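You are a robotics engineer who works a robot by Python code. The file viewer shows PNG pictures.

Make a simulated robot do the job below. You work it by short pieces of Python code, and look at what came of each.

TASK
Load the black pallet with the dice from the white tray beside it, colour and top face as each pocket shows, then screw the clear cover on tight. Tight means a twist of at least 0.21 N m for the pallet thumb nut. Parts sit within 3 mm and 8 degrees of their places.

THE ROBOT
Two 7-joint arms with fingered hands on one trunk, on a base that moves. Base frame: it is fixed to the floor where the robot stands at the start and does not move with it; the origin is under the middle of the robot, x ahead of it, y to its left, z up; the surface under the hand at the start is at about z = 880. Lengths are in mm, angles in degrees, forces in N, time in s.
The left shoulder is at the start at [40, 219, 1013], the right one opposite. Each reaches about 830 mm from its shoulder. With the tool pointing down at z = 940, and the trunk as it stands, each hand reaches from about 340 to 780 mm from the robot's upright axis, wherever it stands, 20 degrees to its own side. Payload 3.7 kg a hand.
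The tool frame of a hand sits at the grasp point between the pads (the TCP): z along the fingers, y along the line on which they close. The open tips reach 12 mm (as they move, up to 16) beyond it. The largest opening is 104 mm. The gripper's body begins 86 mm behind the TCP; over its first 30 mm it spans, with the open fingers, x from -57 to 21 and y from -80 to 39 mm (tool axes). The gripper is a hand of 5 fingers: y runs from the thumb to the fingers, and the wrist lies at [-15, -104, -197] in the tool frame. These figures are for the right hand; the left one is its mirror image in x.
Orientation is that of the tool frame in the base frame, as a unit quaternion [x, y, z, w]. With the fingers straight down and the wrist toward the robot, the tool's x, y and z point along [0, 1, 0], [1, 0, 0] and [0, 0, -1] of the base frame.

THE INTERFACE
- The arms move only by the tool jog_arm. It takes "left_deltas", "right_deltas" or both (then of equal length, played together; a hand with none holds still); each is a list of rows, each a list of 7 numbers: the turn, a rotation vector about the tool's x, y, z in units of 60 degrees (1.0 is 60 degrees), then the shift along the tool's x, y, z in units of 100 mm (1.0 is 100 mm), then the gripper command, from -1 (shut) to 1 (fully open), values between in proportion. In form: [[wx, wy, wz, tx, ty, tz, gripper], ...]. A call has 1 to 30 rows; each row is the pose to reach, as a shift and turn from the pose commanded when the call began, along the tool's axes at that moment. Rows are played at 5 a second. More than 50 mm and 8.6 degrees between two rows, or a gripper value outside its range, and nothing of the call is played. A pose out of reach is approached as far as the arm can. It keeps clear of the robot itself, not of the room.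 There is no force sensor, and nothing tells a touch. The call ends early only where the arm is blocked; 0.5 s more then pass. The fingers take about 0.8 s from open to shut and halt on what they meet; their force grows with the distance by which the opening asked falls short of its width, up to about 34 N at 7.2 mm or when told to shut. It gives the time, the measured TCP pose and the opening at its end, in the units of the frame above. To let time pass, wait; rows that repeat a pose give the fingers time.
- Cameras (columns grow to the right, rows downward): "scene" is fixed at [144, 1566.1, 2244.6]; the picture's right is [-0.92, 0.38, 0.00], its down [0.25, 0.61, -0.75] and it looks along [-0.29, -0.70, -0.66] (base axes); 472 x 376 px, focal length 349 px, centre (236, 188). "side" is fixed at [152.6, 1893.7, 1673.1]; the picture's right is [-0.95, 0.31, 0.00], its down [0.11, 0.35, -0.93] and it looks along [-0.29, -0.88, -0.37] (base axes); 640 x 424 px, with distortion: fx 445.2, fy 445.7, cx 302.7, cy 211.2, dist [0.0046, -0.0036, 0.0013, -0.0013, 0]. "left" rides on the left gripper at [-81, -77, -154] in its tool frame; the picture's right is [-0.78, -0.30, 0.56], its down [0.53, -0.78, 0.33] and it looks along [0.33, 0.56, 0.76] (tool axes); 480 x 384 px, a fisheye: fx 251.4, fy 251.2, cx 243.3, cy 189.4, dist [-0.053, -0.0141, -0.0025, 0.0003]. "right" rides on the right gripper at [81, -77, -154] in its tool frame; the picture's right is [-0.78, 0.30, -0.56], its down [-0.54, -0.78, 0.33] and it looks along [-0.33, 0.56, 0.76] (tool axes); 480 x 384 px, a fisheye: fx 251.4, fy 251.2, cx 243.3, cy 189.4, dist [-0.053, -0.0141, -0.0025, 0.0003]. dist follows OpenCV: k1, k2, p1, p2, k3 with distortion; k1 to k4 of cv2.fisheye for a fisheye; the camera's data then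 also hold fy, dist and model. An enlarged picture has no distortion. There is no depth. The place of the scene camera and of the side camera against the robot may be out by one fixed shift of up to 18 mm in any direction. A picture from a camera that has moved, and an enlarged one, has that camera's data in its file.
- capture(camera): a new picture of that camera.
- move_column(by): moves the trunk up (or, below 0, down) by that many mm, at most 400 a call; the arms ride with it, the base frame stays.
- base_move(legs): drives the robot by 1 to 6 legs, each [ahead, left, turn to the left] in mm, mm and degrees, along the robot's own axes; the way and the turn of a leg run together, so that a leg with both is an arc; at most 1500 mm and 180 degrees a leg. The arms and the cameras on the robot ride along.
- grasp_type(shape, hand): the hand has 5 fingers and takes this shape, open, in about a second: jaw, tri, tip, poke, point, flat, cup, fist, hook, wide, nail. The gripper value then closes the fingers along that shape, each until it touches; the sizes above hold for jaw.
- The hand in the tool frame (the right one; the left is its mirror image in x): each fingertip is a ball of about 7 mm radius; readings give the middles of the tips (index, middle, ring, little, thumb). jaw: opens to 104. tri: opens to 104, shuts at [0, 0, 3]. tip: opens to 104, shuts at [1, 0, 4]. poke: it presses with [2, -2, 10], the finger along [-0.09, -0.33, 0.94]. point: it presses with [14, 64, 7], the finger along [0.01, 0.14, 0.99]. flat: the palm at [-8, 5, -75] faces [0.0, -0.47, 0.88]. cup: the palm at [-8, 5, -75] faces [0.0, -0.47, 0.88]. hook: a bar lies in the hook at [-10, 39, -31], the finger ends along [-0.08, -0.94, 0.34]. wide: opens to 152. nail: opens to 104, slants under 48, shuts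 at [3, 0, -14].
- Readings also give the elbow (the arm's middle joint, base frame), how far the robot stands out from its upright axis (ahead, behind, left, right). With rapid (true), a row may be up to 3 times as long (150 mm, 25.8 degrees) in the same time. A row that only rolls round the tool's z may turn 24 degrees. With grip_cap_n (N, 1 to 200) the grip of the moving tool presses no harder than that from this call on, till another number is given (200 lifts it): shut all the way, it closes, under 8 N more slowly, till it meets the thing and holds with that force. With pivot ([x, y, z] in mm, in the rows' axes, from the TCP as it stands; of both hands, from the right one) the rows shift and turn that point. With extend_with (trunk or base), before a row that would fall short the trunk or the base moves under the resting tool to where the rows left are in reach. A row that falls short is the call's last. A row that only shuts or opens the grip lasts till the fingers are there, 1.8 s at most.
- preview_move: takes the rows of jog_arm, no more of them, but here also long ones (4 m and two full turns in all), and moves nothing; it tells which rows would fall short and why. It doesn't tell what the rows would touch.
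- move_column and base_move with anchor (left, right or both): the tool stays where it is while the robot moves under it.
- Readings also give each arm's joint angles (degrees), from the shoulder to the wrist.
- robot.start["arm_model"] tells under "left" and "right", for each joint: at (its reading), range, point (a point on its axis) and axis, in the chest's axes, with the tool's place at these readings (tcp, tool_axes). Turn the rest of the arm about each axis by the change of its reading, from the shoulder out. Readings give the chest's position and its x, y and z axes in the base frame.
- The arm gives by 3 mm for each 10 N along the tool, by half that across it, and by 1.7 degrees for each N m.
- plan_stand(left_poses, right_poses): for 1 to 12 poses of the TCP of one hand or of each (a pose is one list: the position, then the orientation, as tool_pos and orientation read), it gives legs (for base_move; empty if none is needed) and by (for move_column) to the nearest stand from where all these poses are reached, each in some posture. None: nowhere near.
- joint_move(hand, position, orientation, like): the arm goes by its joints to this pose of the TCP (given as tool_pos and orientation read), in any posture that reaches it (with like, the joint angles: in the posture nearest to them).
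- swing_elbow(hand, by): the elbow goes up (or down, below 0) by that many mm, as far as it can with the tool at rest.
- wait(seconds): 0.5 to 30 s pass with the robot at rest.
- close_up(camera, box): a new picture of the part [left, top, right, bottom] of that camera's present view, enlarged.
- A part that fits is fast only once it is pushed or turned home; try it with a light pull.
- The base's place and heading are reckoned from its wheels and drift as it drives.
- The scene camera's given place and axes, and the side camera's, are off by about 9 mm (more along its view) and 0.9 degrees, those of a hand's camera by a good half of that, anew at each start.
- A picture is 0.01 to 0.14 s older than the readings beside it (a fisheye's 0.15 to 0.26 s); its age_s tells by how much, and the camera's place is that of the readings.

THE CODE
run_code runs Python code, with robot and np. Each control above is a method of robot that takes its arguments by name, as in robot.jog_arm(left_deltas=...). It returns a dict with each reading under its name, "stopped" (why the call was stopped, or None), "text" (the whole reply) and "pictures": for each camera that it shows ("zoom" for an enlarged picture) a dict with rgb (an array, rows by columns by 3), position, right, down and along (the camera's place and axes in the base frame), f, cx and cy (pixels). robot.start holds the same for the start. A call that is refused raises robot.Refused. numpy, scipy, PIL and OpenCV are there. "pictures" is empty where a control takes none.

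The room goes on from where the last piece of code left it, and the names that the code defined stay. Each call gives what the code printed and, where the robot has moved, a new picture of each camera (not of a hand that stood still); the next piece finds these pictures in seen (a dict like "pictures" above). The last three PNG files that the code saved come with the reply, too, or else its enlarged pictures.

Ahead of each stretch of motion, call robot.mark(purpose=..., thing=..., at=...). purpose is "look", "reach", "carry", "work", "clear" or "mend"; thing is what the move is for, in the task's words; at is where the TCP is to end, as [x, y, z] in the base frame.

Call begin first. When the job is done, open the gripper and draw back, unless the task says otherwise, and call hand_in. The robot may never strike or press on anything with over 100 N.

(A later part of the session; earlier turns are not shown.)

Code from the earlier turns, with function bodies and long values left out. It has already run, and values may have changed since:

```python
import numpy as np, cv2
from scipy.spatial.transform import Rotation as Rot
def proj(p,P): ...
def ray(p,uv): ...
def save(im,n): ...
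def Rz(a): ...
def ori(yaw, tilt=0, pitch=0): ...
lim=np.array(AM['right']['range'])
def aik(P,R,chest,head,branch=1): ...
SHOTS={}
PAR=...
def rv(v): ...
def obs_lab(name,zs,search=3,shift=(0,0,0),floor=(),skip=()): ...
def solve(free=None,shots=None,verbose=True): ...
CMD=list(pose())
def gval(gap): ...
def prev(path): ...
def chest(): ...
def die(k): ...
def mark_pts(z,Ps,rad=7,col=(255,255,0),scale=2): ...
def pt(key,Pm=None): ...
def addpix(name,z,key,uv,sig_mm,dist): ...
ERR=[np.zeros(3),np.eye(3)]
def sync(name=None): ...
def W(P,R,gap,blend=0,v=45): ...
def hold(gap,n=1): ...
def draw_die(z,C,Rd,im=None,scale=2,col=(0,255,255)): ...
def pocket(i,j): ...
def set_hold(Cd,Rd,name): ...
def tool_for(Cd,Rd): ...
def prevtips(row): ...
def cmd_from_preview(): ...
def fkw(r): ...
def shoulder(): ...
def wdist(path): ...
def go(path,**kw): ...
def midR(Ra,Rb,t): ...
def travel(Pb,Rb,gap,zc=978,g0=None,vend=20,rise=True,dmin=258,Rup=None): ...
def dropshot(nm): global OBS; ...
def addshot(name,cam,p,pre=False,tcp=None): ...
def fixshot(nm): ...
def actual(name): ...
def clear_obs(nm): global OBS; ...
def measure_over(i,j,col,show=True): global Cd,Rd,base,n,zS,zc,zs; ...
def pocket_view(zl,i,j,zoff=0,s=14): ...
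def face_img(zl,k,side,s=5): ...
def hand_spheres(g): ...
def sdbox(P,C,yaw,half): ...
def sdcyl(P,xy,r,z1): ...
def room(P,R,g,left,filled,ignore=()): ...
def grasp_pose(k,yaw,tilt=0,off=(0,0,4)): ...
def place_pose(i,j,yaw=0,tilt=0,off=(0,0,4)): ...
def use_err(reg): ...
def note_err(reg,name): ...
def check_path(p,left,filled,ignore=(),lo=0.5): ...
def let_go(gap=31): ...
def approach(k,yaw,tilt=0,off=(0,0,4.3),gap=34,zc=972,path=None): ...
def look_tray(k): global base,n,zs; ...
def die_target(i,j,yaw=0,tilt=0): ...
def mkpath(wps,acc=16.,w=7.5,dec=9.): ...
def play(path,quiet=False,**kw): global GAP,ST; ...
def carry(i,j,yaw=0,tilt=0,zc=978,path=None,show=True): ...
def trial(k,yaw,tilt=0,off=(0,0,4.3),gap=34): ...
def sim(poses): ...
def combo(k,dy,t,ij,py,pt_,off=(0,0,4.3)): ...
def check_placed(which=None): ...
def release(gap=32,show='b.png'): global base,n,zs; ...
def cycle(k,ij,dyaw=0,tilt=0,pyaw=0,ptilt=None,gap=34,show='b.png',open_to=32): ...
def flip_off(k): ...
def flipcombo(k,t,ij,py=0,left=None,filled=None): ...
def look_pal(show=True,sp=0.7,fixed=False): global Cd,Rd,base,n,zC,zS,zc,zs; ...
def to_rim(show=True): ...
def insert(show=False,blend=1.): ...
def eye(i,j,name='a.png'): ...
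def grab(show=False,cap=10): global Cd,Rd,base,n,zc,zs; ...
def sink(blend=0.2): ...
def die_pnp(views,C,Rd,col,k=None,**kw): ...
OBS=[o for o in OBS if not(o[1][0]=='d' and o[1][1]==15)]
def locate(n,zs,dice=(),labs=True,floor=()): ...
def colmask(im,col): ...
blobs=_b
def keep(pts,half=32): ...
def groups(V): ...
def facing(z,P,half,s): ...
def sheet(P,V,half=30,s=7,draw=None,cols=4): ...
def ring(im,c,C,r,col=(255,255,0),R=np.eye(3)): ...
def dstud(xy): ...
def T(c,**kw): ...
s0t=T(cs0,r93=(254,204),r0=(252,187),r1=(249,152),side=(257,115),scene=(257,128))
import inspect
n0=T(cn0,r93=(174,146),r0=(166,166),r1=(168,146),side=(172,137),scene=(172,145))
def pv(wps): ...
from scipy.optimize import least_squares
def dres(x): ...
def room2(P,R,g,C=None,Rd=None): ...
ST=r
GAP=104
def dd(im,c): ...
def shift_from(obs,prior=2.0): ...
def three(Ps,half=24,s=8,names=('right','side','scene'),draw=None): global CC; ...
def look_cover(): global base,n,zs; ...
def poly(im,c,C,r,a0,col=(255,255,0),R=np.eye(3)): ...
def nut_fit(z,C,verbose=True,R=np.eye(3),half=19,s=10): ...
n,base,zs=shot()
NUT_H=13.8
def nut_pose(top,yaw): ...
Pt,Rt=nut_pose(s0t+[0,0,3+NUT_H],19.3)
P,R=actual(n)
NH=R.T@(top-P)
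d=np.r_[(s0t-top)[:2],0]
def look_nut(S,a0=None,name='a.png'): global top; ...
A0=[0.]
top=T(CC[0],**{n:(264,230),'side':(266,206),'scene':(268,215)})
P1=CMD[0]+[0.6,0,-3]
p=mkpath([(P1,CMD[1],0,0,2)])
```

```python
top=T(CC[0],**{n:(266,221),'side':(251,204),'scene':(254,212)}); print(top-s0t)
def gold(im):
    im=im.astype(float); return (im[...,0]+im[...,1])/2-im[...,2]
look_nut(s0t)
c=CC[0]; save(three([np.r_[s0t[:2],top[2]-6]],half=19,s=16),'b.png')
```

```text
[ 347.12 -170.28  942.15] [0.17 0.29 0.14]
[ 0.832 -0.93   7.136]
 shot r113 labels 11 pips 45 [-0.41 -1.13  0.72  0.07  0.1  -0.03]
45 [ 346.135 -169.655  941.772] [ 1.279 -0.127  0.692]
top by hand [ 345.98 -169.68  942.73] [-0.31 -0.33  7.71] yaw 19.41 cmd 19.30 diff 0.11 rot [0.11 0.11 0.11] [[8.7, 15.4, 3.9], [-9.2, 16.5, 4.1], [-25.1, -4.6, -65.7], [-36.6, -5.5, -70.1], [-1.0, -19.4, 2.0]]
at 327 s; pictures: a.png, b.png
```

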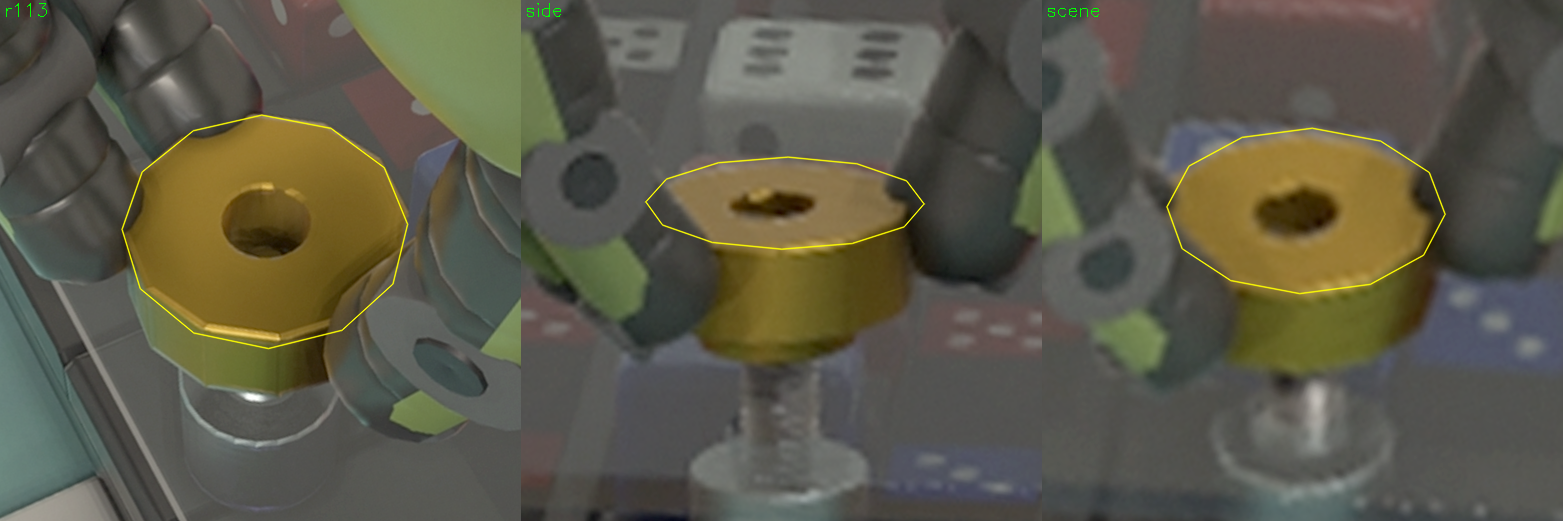

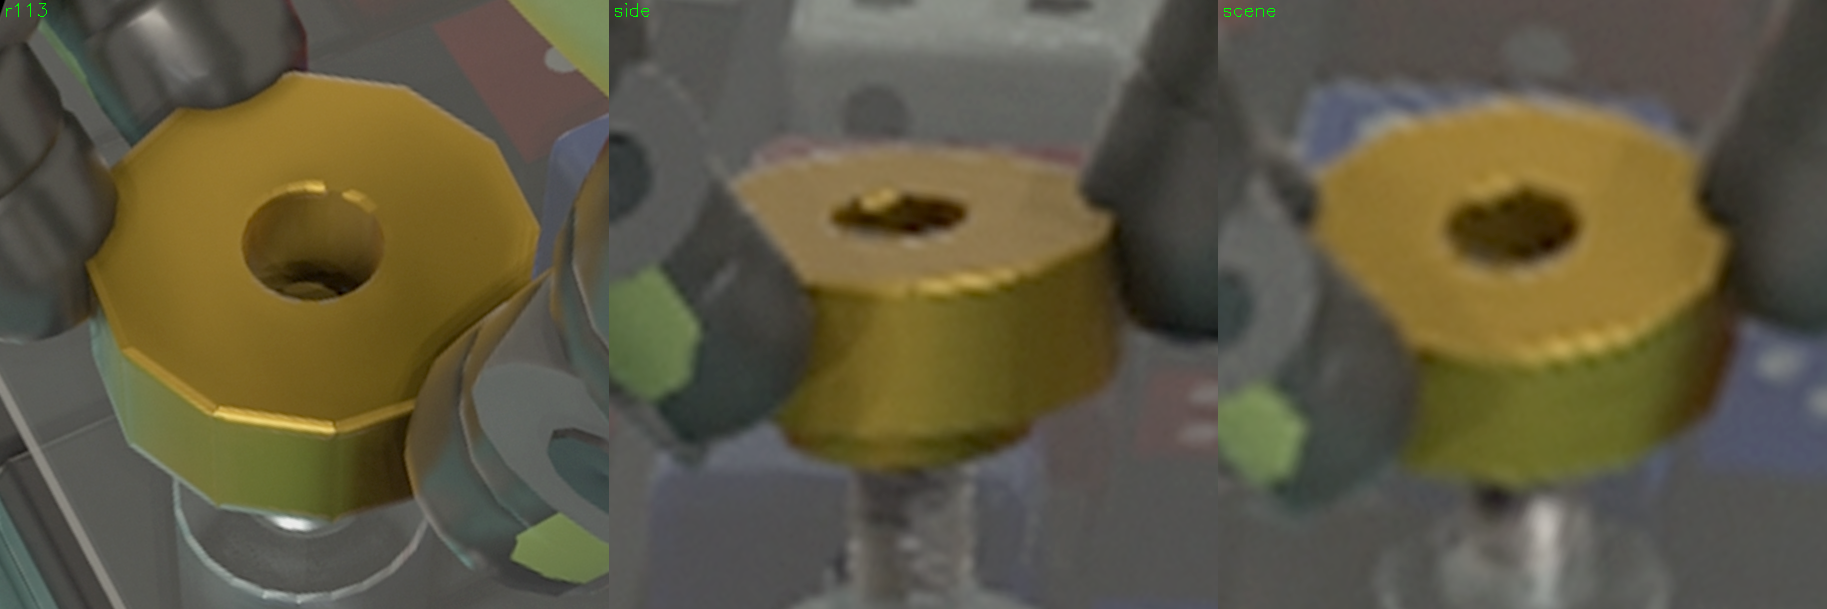

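```python
def nut_pose_fit(cams,tops,bots,holes,top0,a0,hb=10.):
    c=cams[n]
    def model(x): return x[:3],rv([x[3],x[4],0])@Rz(a0+x[5])
    t=np.radians(15+30*np.arange(12)); V=np.c_[np.cos(t),np.sin(t),0*t]
    def f(x):
        C,R=model(x); r=[]
        for pts,z in((tops,-0.25),(bots,-x[6])):
            uv=proj(c,C+(V*x[7]+[0,0,z])@R.T)
            for q in pts: r+=list((uv[np.argmin(np.linalg.norm(uv-q,axis=1))]-q)/2.5)
        for k,q in holes.items(): r+=list((proj(cams[k],C)[0]-q)/(2 if k==n else 3))
        return np.r_[r,(x[6]-hb)/1,(x[7]-13.85)/.1]
    o=least_squares(f,np.r_[top0,0,0,0,hb,13.85],loss='soft_l1'); sd=np.sqrt(np.diag(np.linalg.inv(o.jac.T@o.jac))); print(o.x.round(2),sd.round(2),np.abs(o.fun).max().round(1)); return model(o.x)
Cn,Rn=nut_pose_fit(CC[0],[(288,72),(402,86),(494,139),(539,231),(334,428),(212,412),(124,351),(88,262)],[(331,519),(217,505),(131,445)],{n:(313,243),'side':(290,213),'scene':(296,226)},top,19.3)
for dz in (0,7,13.8): print((Cn-Rn[:,2]*dz-s0t).round(2))
```

```text
[ 346.95 -170.2   942.23    0.83    2.1     4.17   10.19   13.86] [0.14 0.1  0.21 0.61 0.81 0.37 0.27 0.07] 1.9
[ 0.66 -0.84  7.21]
[ 0.4  -0.74  0.22]
[ 0.15 -0.64 -6.58]
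at 327 s; pictures: none, as the robot has not moved
```

```python
P,R=actual(n); NH=R.T@(Cn-P); A0[0]=4.2; print(NH)
P1=CMD[0]+[-0.3,0.5,-4]
p=mkpath([(P1,CMD[1],0,0,2)]); print(len(p)); go(p+p[-1:]*2)
look_nut(s0t)
```

```text
[-0.78   0.586 -0.463]
3
t328.7 n5 tcp [ 344.8 -169.   937.9] err [0.2 0.  0.8] [ 0.1 -0.2  0.1] gap 18.9 q [  82  120  -92  129 -108   46 -154] elb [   9 -382 1180] 
 shot r114 labels 11 pips 45 [ 0.82  0.09 -1.24 -0.05  0.1  -0.12]
45 [ 346.146 -168.986  937.273] [1.591 0.043 0.194]
top by hand [ 346.96 -169.53  937.74] [ 0.67 -0.17  2.72] yaw 19.43 cmd 19.30 diff 0.13 rot [ 0.06 -0.07  0.13] [[8.3, 15.3, 3.6], [-9.2, 16.5, 4.1], [-25.1, -4.6, -65.7], [-36.6, -5.5, -70.1], [-0.3, -18.5, 3.7]]
at 329 s; pictures: scene, right, side, a.png
```

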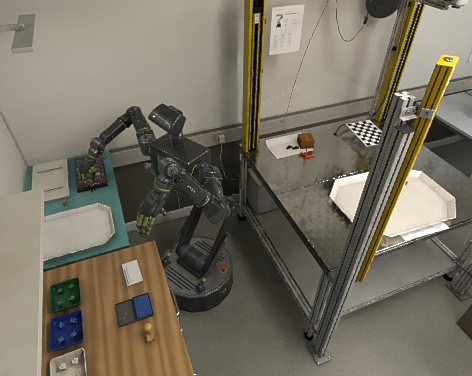

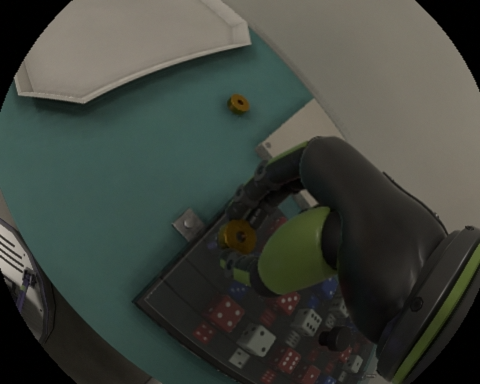

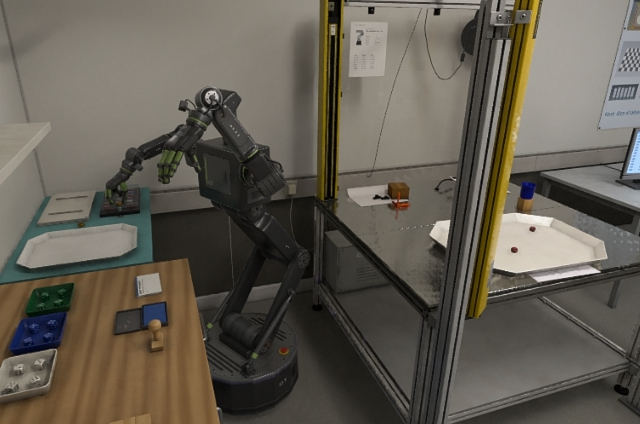

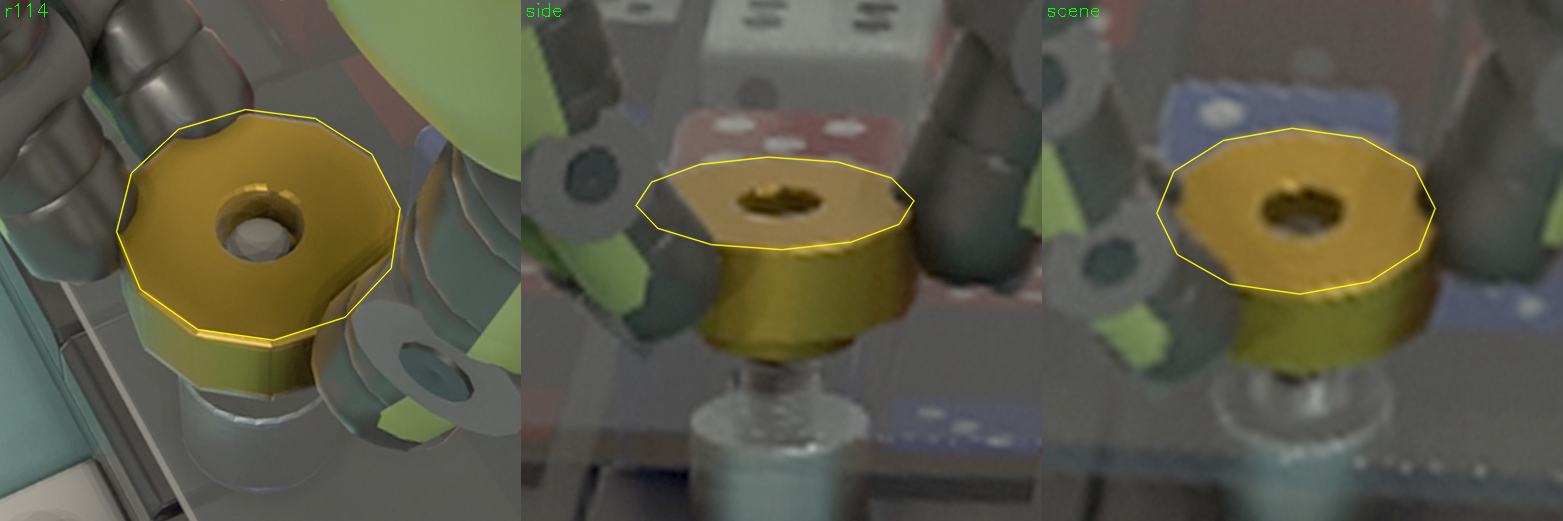

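```python
top=T(CC[0],**{n:(260,224),'side':(259,202),'scene':(261,211)}); P,R=actual(n); NH=R.T@(top-P); print(NH,top-s0t)
P1=CMD[0]+[0,0,-4.5]
p=mkpath([(P1,CMD[1],0,0,2)]); print(len(p)); go(p+p[-1:]*2)
look_nut(s0t)
```

```text
[ 346.34 -169.32  937.94] [0.01 0.1  0.11]
[-0.382  0.072 -0.667] [0.051 0.029 2.922]
3
t329.8 n5 tcp [ 345.3 -168.3  936. ] err [0.7 0.7 3.4] [ 0.2 -0.3 -0.1] gap 20.6 q [  82  120  -92  128 -108   46 -154] elb [  13 -381 1180] 
 shot r115 labels 11 pips 45 [ 0.74  0.13  0.53 -0.    0.15  0.05]
45 [ 346.254 -168.684  936.173] [1.698 0.344 3.593]
top by hand [ 346.45 -169.02  936.84] [0.16 0.33 1.82] yaw 19.44 cmd 19.30 diff 0.14 rot [ 0.11 -0.22  0.14] [[8.9, 14.9, 3.7], [-9.0, 16.3, 4.3], [-25.1, -4.6, -65.7], [-36.6, -5.5, -70.1], [0.3, -19.1, 3.5]]
at 330 s; pictures: scene, side, a.png
```

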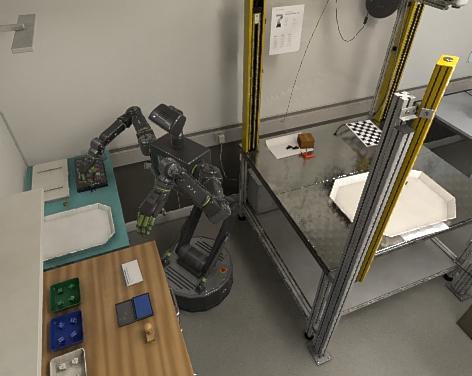

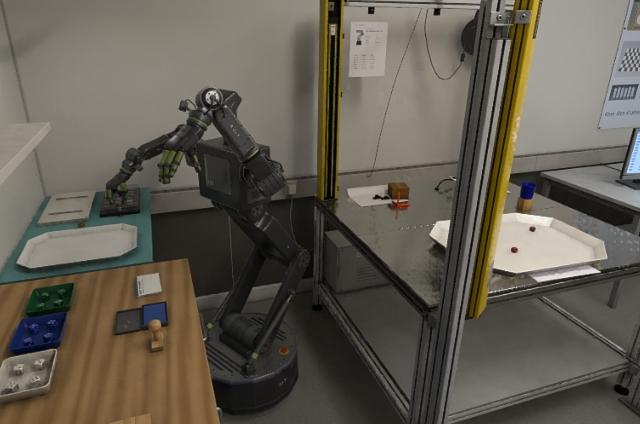

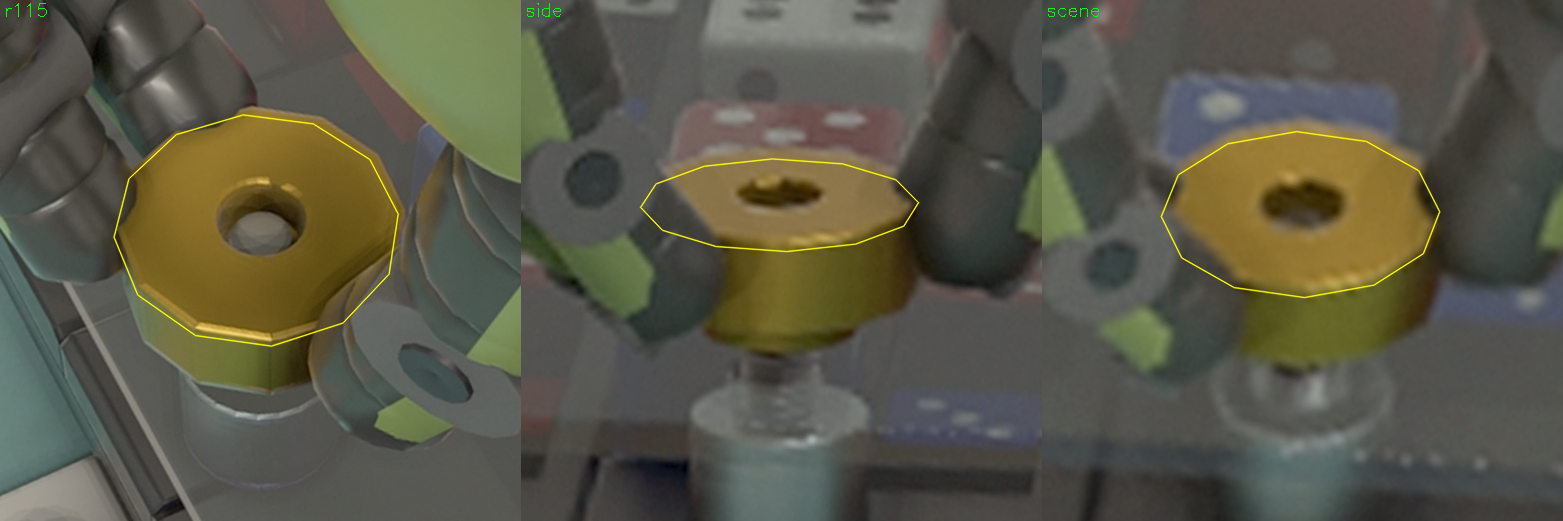

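```python
top=T(CC[0],**{n:(261,216),'side':(259,193),'scene':(260,203)}); print(top-s0t)
def turnpath(dyaw,dz,gap,step=13.,dxy=(0,0),ramp=2.5,lift=0.):
    """turn about the upright through the TCP, easing in and out; lift is spread over the first rows"""
    N=int(np.ceil(abs(dyaw)/step+ramp)); t=np.linspace(0,N,N*50+1); v=np.minimum(1,np.minimum(t,N-t)/ramp+0.05); s=np.r_[0,np.cumsum((v[1:]+v[:-1])/2)]; s=(s/s[-1])[50::50]
    return [(CMD[0]+np.r_[dxy,dz]*u+[0,0,lift*min(1,(i+1)/2)],Rz(dyaw*u)@CMD[1],gap) for i,u in enumerate(s)]
for d in (-180,-240,-300,-330):
    p=turnpath(d,-1,0); print(d,len(p),prev(p).split('\n')[0][:200])
for yaw in range(20,-331,-30):
    r=aik(np.r_[s0t[:2],935],ori(yaw),chest(),30); Q,m,E,Wr=r; i=np.argmin(np.abs(E[:,2]-1180)+1000*(E[:,1]>-150)); print(yaw,Q[i].round(),m[i].round(),E[i].round(),Wr.round(),m.max().round())
print(lim)
```

```text
[ 346.44 -169.49  937.96] [0.1  0.02 0.1 ]
[ 0.154 -0.142  2.939]
-180 17 every row is in reach
-240 21 right hand would fall short: row 16, 17, 18, 19 (row 16: joint 2, 5, 7 at its end (1 is at the shoulder); short by 2.0 mm and 45.0 degrees; another posture of the arm reaches the last pose; with exten
-300 26 right hand would fall short: row 16, 17, 18, 19, 20 (row 16: joint 2, 5, 7 at its end (1 is at the shoulder); short by 1.0 mm and 48.0 degrees; another posture of the arm reaches the last pose; with e
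-330 28 right hand would fall short: row 16, 17, 18, 19 (row 16: joint 2, 5, 7 at its end (1 is at the shoulder); short by 1.0 mm and 45.0 degrees; another posture of the arm reaches the last pose; with exten
20 [  86.  120.  -95.  128. -109.   48. -155.] 16.0 [  14. -384. 1173.] [ 253. -219. 1132.] 16.0
-10 [  85.  114.  -94.  135. -130.   67. -109.] 9.0 [  45. -380. 1173.] [ 241. -166. 1132.] 9.0
-40 [  80.  103.  -89.  135. -131.   92.  -75.] 9.0 [ 108. -363. 1173.] [ 257. -114. 1132.] 9.0
-70 [  26.   92.  -34.  128. -119.  109.  -46.] 6.0 [ 164. -335. 1173.] [ 296.  -76. 1132.] 16.0
-100 [ 107.   83. -114.  116. -104.  117.  -20.] -2.0 [ 196. -311. 1172.] [ 350.  -64. 1132.] 26.0
-130 [ 114.   79. -124.  103.  -86.  116.    3.] -1.0 [ 212. -296. 1186.] [ 402.  -80. 1132.] 24.0
-160 [ 112.   79. -121.   93.  -72.  114.   24.] 1.0 [ 211. -297. 1183.] [ 439. -120. 1132.] 24.0
-190 [ 119.   83. -129.   86.  -61.  107.   44.] 8.0 [ 197. -310. 1181.] [ 452. -173. 1132.] 27.0
-220 [  3.  94. -14.  87. -52.  96.  65.] 19.0 [ 167. -332. 1181.] [ 436. -225. 1132.] 33.0
-250 [ 67. 100. -77.  93. -49.  80.  86.] 35.0 [ 123. -356. 1183.] [ 396. -262. 1132.] 41.0
-280 [ 76. 110. -87. 104. -53.  61. 112.] 37.0 [  72. -374. 1186.] [ 343. -275. 1132.] 37.0
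-310 [ 86. 117. -94. 116. -75.  48. 152.] 20.0 [  28. -383. 1172.] [ 291. -259. 1132.] 28.0
[[ -66.  170.]
 [ -23.  147.]
 [-147.  147.]
 [   2.  144.]
 [-164.  164.]
 [-115.  115.]
 [-172.  172.]]
at 330 s; pictures: scene, side
```

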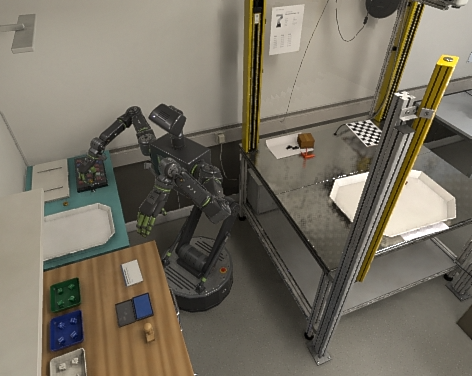

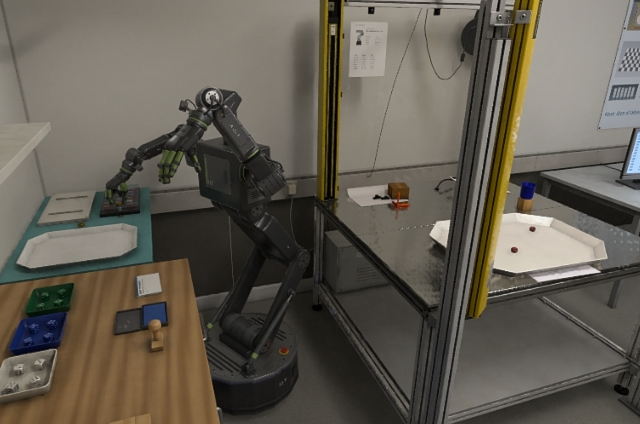

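```python
def torows(path):
    P0_,R0_=CMD; rows=[]; last=np.zeros(3)
    for P,R,g in path:
        w=Rot.from_matrix(R0_.T@R).as_rotvec(degrees=True); a=np.linalg.norm(w)
        if np.linalg.norm(last)>120:
            u=w/a if a>1e-6 else last/np.linalg.norm(last)
            w=min((u*(a+360*k) for k in(-2,-1,0,1)),key=lambda v:np.linalg.norm(v-last))
        last=w; rows.append([*map(float,w/60),*map(float,R0_.T@(P-P0_)/100),gval(g)])
    return rows
for d in (-180,-240,-300,-330):
    p=turnpath(d,-1,0); print(d,len(p),np.round(torows(p)[-1],3),prev(p).split('\n')[0][:200])
```

```text
-180 17 [ 0.    0.    3.    0.    0.    0.01 -1.  ] every row is in reach
-240 21 [ 0.    0.    4.    0.    0.    0.01 -1.  ] every row is in reach
-300 26 [-0.   -0.    5.    0.    0.    0.01 -1.  ] every row is in reach
-330 28 [-0.   -0.    5.5   0.    0.    0.01 -1.  ] every row is in reach
at 330 s; pictures: scene, side
```

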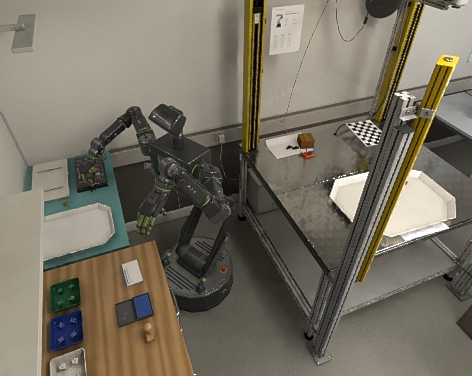

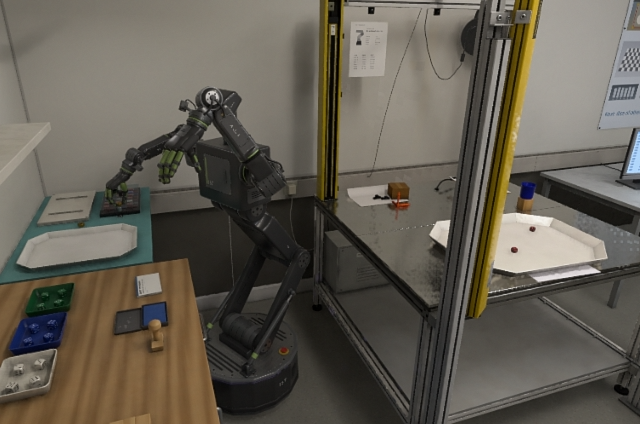

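```python
NH=np.array([-0.3,0.0,-1.3])
robot.mark(purpose='work',thing='thumb nut on the near stud, turned clockwise',at=list(map(float,CMD[0]+[0,0,1.5])))
p=turnpath(-120,0,0,step=12,lift=1.5,dxy=(0.5,0)); print(len(p)); go(p+p[-1:]*2)
ERR[0]=np.array([0.5,0,1.5]); look_nut(s0t)
```

```text
13
t333.7 n15 tcp [ 347.9 -171.1  935.5] err [ 2.8 -2.1  1.4] [-0.2 -0.1 -0.1] gap 20.9 q [ 126   83 -134  116 -102  116  -19] elb [ 194 -310 1182] 
 shot r116 labels 12 pips 41 [-0.36  1.31 -0.41 -0.03 -0.   -0.05]
41 [ 346.066 -169.384  935.851] [ 1.01  -0.356  1.771]
top by hand [ 345.77 -169.32  937.15] [-0.52  0.03  2.13] yaw -100.77 cmd -100.70 diff -0.07 rot [-0.24  0.03 -0.07] [[8.9, 14.9, 3.7], [-8.6, 17.2, 4.7], [-25.1, -4.6, -65.7], [-36.6, -5.5, -70.1], [0.9, -18.2, 1.9]]
at 334 s; pictures: scene, right, side, a.png
```

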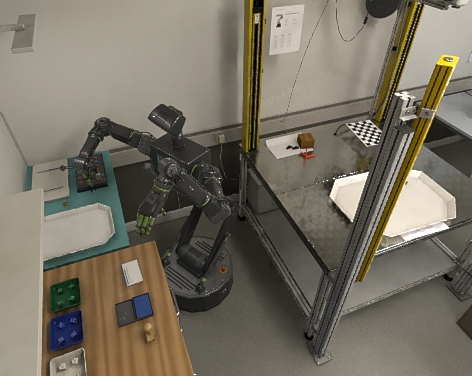

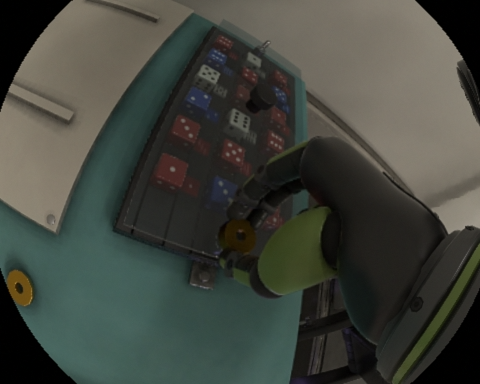

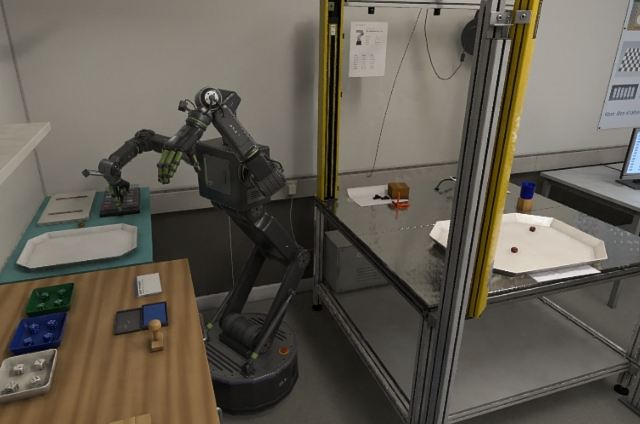

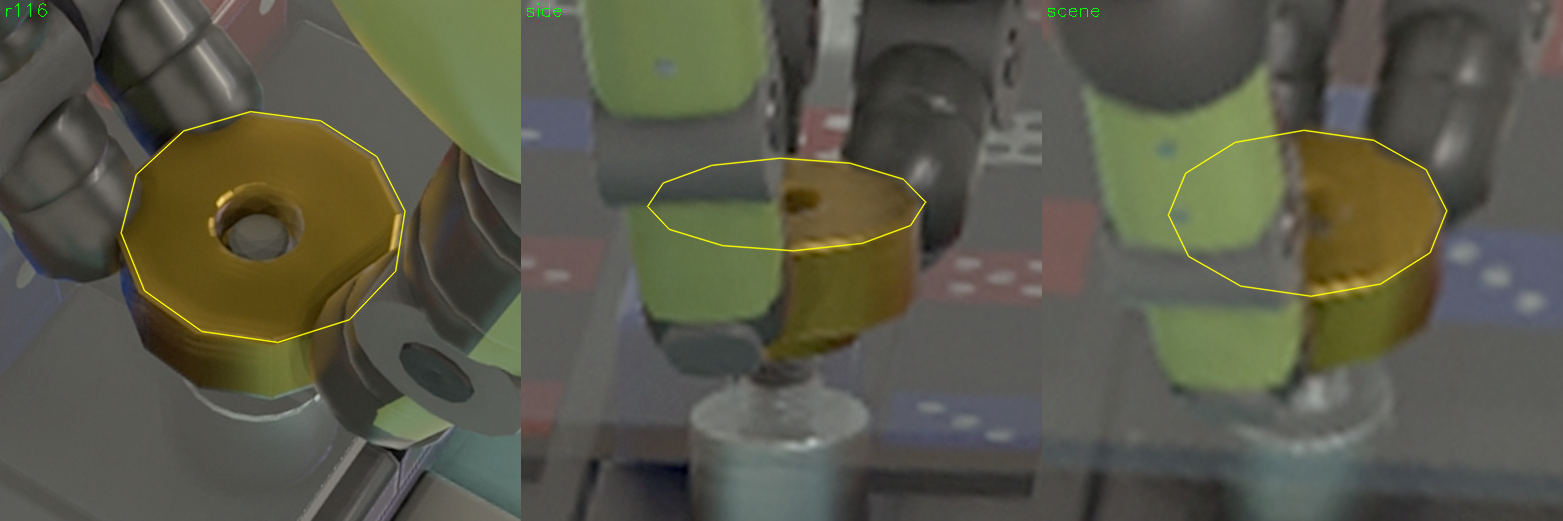

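```python
def nut_z(uv,S):
    c=CC[0][n]; d=ray(c,uv)[0]; t=((S[:2]-c['position'][:2])@d[:2])/(d[:2]@d[:2]); X=c['position']+d*t; print('nut top',X.round(2),(X-S).round(2)); return X
nut_z((259,222),s0t)
p=turnpath(-210,-0.7,0,step=13,lift=0.6); print(len(p)); go(p+p[-1:]*2)
ERR[0]=np.array([0.5,0,1.]); look_nut(s0t)
```

```text
nut top [ 346.37 -169.47  937.73] [ 0.08 -0.12  2.71]
19
t338.3 n21 tcp [ 345.1 -170.8  934.6] err [ 0.  -1.8  0.6] [-0.2 -0.2  0.1] gap 20.3 q [ 116  121 -109  117  -86   64  156] elb [  20 -369 1095] 
 shot r117 labels 7 pips 25 [ 0.74  2.46 -0.27  0.    0.1  -0.17]
25 [ 346.459 -168.797  935.514] [1.403 0.231 1.534]
top by hand [ 346.68 -168.99  936.82] [0.39 0.36 1.8 ] yaw 49.35 cmd 49.30 diff 0.05 rot [-0.09 -0.31  0.05] [[9.2, 15.0, 2.4], [-7.7, 17.0, 3.9], [-25.1, -4.6, -65.7], [-36.6, -5.5, -70.1], [0.8, -18.9, 3.6]]
at 338 s; pictures: scene, right, side, a.png
```

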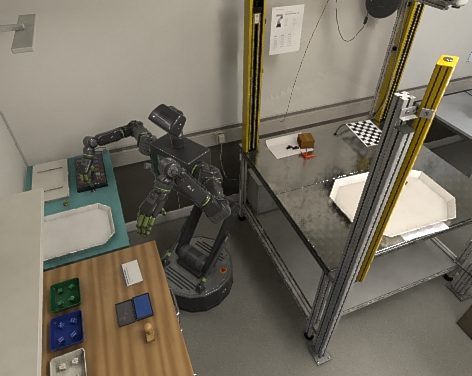

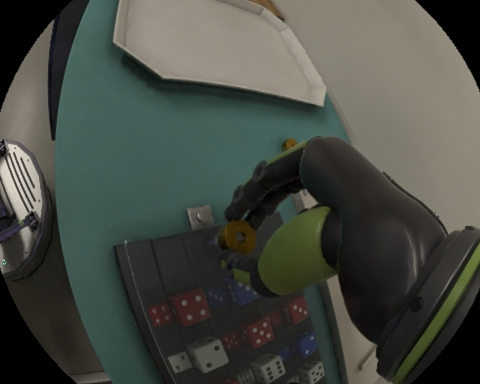

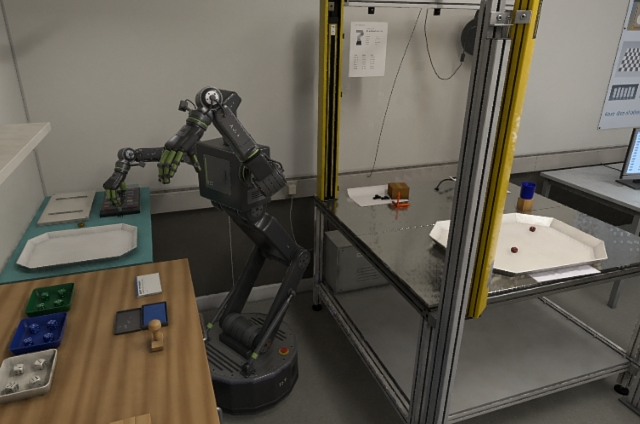

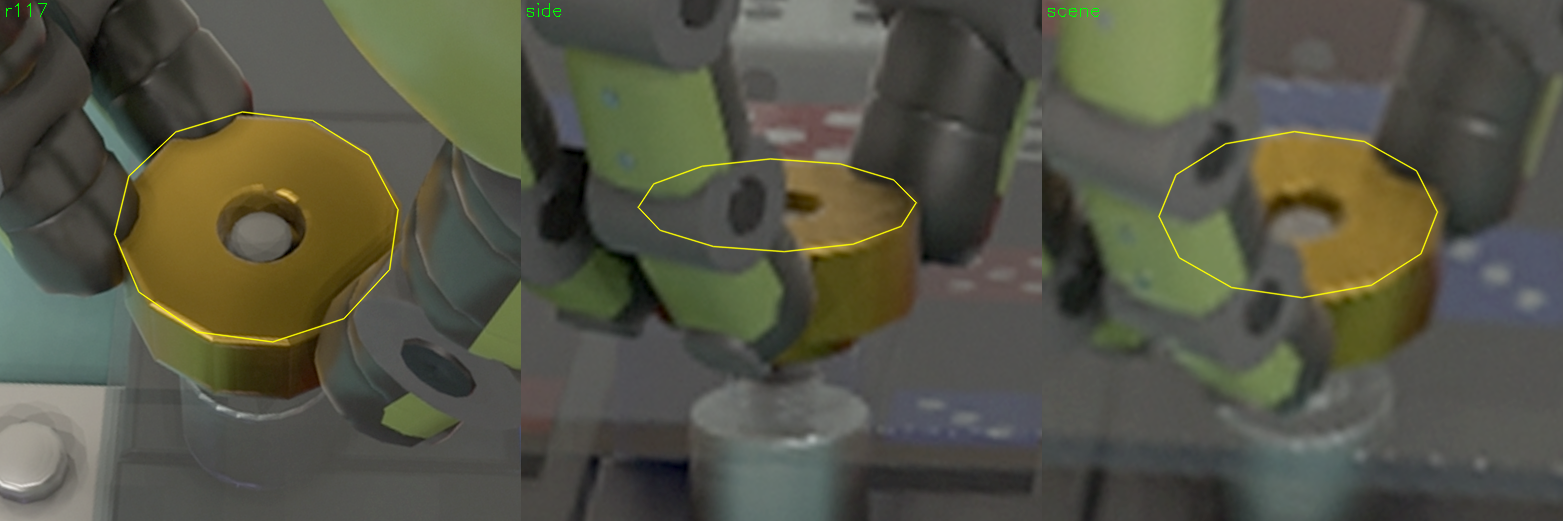

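```python
nut_z((262,224),s0t)
TURNED=330
def back(dyaw,dz=0.,gap=42,endgap=36,dxy=(0,0),step=20.,up=2.5):
    p=turnpath(dyaw,dz,gap,step=step,dxy=dxy,ramp=3); N=len(p)
    p=[(P+[0,0,up*min(1,(i+1)/3,(N-1-i)/3)],R,gap if i<N-3 else gap+(endgap-gap)*(i-N+4)/3) for i,(P,R,g) in enumerate(p)]
    return hold(gap)+p
p=back(330,dz=937.0-0.3-0.5-CMD[0][2],dxy=s0t[:2]-[1.4,0.1]-CMD[0][:2]); print(len(p)); go(p+p[-1:])
ERR[0]=np.array([1.4,0,.5]); A0[0]=9; NH=np.array([0,0,-.3]); look_nut(s0t)
```

```text
nut top [ 346.29 -169.5   937.04] [ 0.01 -0.15  2.02]
21
t344.1 n22 tcp [ 343.4 -170.1  938.3] err [-1.5 -0.6  2.1] [ 0.  -0.2 -0.1] gap 35.0 q [ 109  123 -106  129 -110   61 -160] elb [   5 -378 1105] 
 shot r118 labels 10 pips 42 [ 0.26  0.4   1.49 -0.03  0.03 -0.07]
42 [ 344.805 -169.486  937.219] [-0.084 -0.034  1.019]
top by hand [ 344.8  -169.49  937.52] [-1.48 -0.13  2.5 ] yaw 19.31 cmd 19.30 diff 0.01 rot [-0.12 -0.05  0.01] [[8.3, 25.6, 4.3], [-7.7, 23.7, 3.6], [-25.5, -6.0, -56.4], [-37.2, -7.3, -60.7], [-0.3, -26.3, 2.9]]
at 344 s; pictures: scene, right, side, a.png
```

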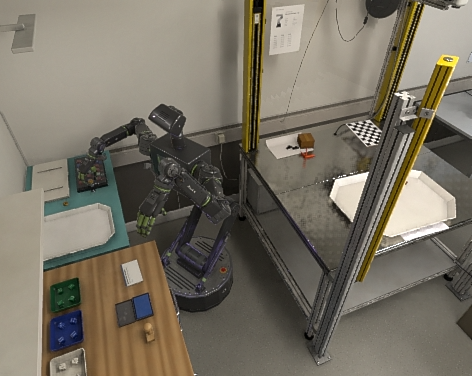

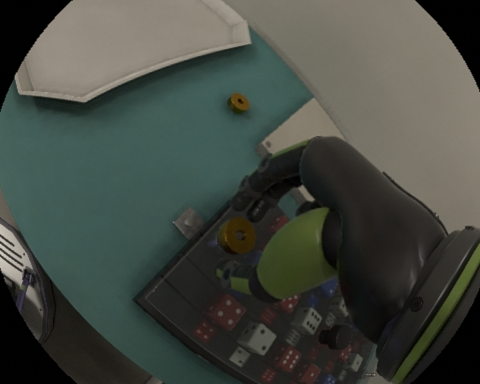

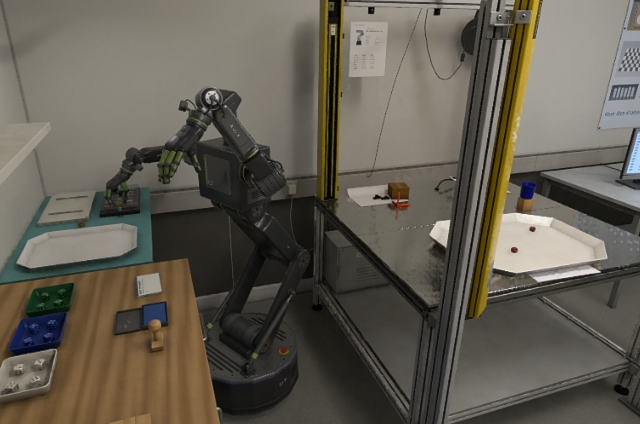

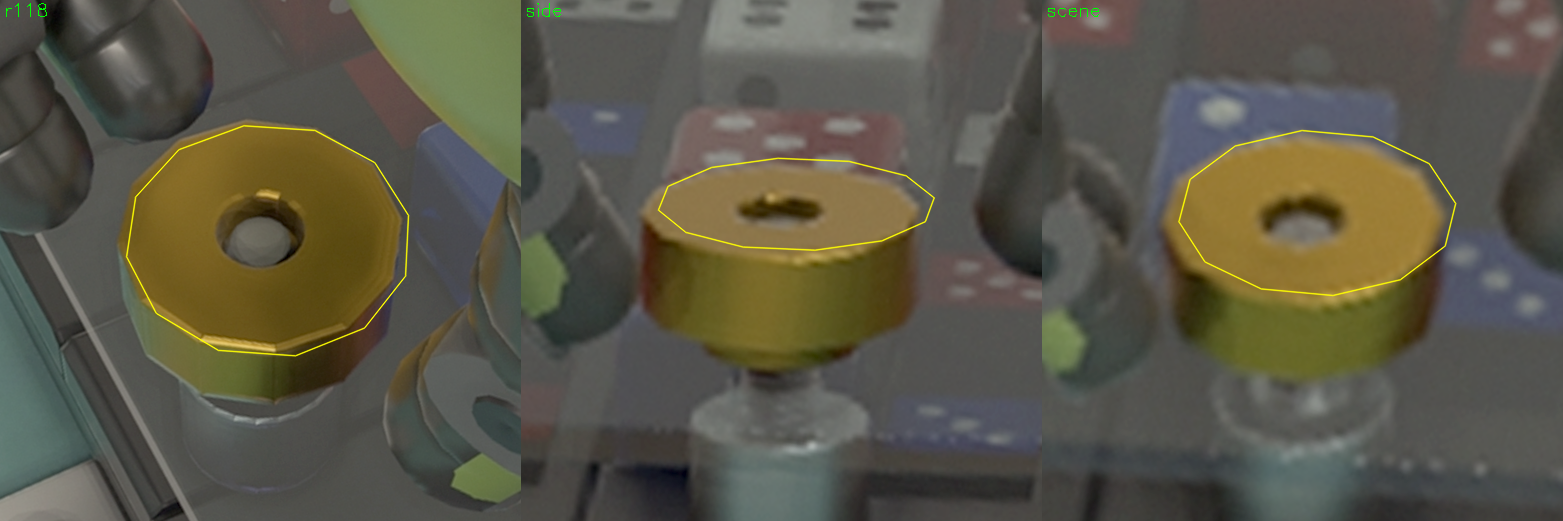

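```python
top=T(CC[0],**{n:(260,232),'side':(259,210),'scene':(260,220)})
ZT=[top[2]]; PITCH=1.25
def stroke(S,ang,cap=14,step=14.,fix=None,zoff=0.3):
    """centre on the stud from the last measured pose, close, turn clockwise"""
    P,R=actual(n); d=np.r_[S[:2],ZT[0]-zoff]-P if fix is None else np.array(fix,float); print(' centre by',d.round(2))
    if np.linalg.norm(d)>0.7: p=[(CMD[0]+d,CMD[1],GAP-4),(CMD[0]+d,CMD[1],0)]
    else: p=hold(0)
    go(p,grip_cap_n=cap)
    p=turnpath(-ang,-PITCH*ang/360,0,step=step); go(p+p[-1:]); ZT[0]-=PITCH*ang/360
robot.mark(purpose='work',thing='thumb nut on the near stud, turned clockwise',at=[346.3,-169.4,935.5])
stroke(s0t,330); TURNED+=330; A0[0]=3; ERR[0]=np.array([0.5,0,1.]); look_nut(s0t,name='b.png')
p=back(330,dxy=(0,0),dz=0); go(p+p[-1:]); ERR[0]=np.array([0,0,.8]); look_nut(s0t); print(ZT)
```

```text
[ 346.3  -169.22  936.75] [0.17 0.2  0.08]
 centre by [ 1.48  0.13 -0.77]
t345.8 n2 tcp [ 345.8 -170.6  935.6] err [-0.6 -1.3  0.2] [ 0.   0.  -0.1] gap 22.8 q [ 109  123 -107  128 -110   60 -160] elb [   5 -378 1105] 
t351.7 n28 tcp [ 346.  -170.4  935.1] err [-0.4 -1.1  0.8] [-0.1 -0.1  0.1] gap 21.4 q [ 112  120 -108  117  -85   62  155] elb [  26 -374 1103] 
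0 [ 346.696 -170.932  935.673] [ 0.323 -1.614  1.388]
top by hand [ 346.7  -170.93  935.97] [ 0.41 -1.58  0.95] yaw 49.42 cmd 49.30 diff 0.12 rot [-0.16 -0.1   0.12] [[9.1, 15.0, 3.2], [-8.8, 15.8, 2.3], [-25.3, -5.2, -66.3], [-37.6, -5.3, -70.0], [-1.0, -18.8, 3.2]]
t357.2 n22 tcp [ 346.2 -170.2  936.3] err [-0.2 -0.9  2. ] [ 0.1 -0.3  0.2] gap 37.5 q [ 110  123 -108  128 -111   61 -160] elb [   7 -375 1104] 
0 [ 346.567 -168.383  935.797] [0.194 0.935 1.512]
top by hand [ 346.56 -168.38  936.1 ] [0.28 0.97 1.08] yaw 19.54 cmd 19.30 diff 0.24 rot [ 0.07 -0.38  0.24] [[9.2, 26.5, 3.9], [-9.6, 25.4, 3.5], [-25.0, -7.1, -54.7], [-36.0, -7.7, -60.8], [-0.6, -24.8, 3.2]]
[np.float64(935.6046492632245)]
at 357 s; pictures: scene, side, b.png, a.png
```

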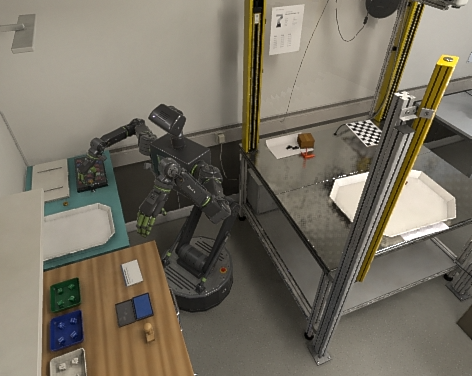

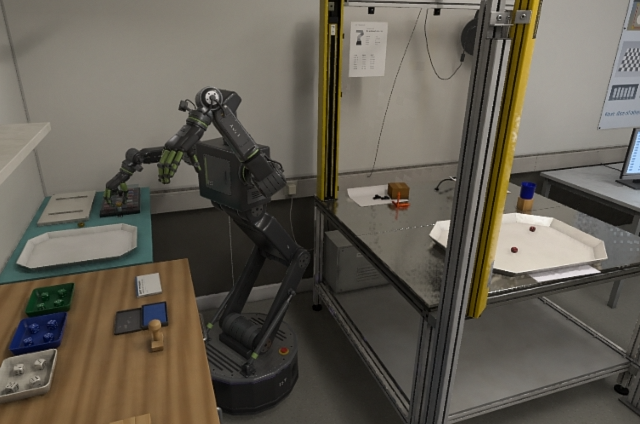

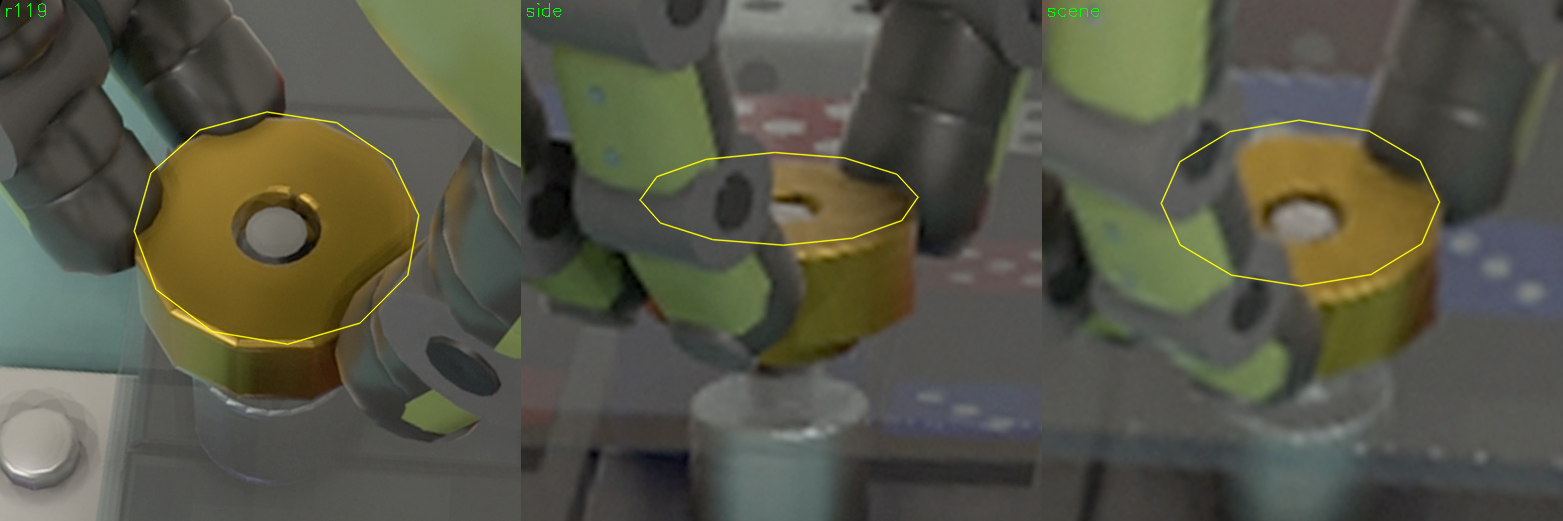

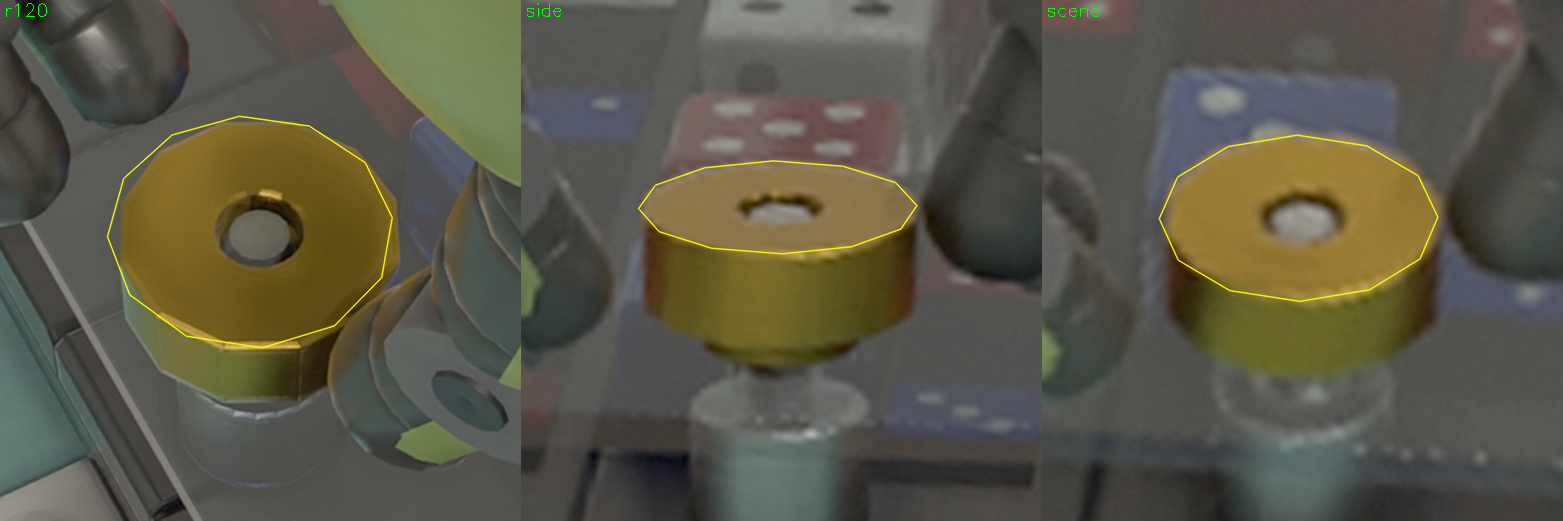

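```python
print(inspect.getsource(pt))
import types
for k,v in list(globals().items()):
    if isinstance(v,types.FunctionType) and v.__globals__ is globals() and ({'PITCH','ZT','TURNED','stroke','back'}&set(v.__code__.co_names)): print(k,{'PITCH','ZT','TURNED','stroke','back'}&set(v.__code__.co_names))
print(pocket(1,2),PAR['lab'])
```

```text
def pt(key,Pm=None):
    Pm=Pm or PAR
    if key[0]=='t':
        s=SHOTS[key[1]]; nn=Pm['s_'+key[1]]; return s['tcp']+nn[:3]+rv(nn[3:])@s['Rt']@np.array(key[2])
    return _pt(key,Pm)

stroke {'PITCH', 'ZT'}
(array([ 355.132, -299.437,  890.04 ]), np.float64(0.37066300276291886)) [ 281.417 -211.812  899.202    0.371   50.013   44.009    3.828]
at 357 s; pictures: none, as the robot has not moved
```

```python
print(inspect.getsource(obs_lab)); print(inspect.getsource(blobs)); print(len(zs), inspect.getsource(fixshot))
PAR['s_'+n]=np.zeros(6); clear_obs(n); gg=obs_lab(n,zs,search=4.); print(gg,sum(o[0]==n for o in OBS))
```

```text
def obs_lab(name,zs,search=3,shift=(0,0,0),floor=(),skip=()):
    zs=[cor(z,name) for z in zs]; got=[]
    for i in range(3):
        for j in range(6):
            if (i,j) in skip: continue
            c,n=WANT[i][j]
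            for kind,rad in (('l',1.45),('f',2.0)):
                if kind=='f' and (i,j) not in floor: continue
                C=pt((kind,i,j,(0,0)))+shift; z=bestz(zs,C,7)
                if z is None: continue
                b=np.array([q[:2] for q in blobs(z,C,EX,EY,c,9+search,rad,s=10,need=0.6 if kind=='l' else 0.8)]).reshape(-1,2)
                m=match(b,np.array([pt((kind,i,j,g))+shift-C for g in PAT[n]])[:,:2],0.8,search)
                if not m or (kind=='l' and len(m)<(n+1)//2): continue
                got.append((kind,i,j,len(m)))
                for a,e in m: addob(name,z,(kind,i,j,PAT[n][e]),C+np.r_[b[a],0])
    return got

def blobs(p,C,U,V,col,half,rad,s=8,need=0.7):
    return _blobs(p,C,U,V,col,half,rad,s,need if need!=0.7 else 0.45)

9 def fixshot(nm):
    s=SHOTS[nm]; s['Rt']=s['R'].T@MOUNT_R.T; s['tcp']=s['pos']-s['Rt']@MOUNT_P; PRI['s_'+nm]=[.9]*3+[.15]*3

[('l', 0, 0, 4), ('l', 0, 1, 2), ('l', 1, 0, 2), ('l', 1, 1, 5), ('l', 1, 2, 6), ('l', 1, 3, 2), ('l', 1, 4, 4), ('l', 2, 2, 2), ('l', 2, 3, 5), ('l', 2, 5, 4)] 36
at 357 s; pictures: none, as the robot has not moved
```

```python
solve(free=['s_'+n],shots=[n],verbose=0); print(PAR['s_'+n],SHOTS[n]['tcp'])
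look_nut(s0t); print(PAR['s_'+n],SHOTS[n]['tcp'],base.get('age_s'))
```

```text
[ 0.286 -0.367 -0.413 -0.29   0.057 -1.001] [ 346.567 -168.383  935.797]
0 [ 346.567 -168.383  935.797] [0.194 0.935 1.512]
top by hand [ 346.56 -168.38  936.1 ] [0.28 0.97 1.08] yaw 19.54 cmd 19.30 diff 0.24 rot [ 0.07 -0.38  0.24] [[9.2, 26.5, 3.9], [-9.6, 25.4, 3.5], [-25.0, -7.1, -54.7], [-36.0, -7.7, -60.8], [-0.6, -24.8, 3.2]]
[0. 0. 0. 0. 0. 0.] [ 346.567 -168.383  935.797] 0.194
at 357 s; pictures: a.png
```

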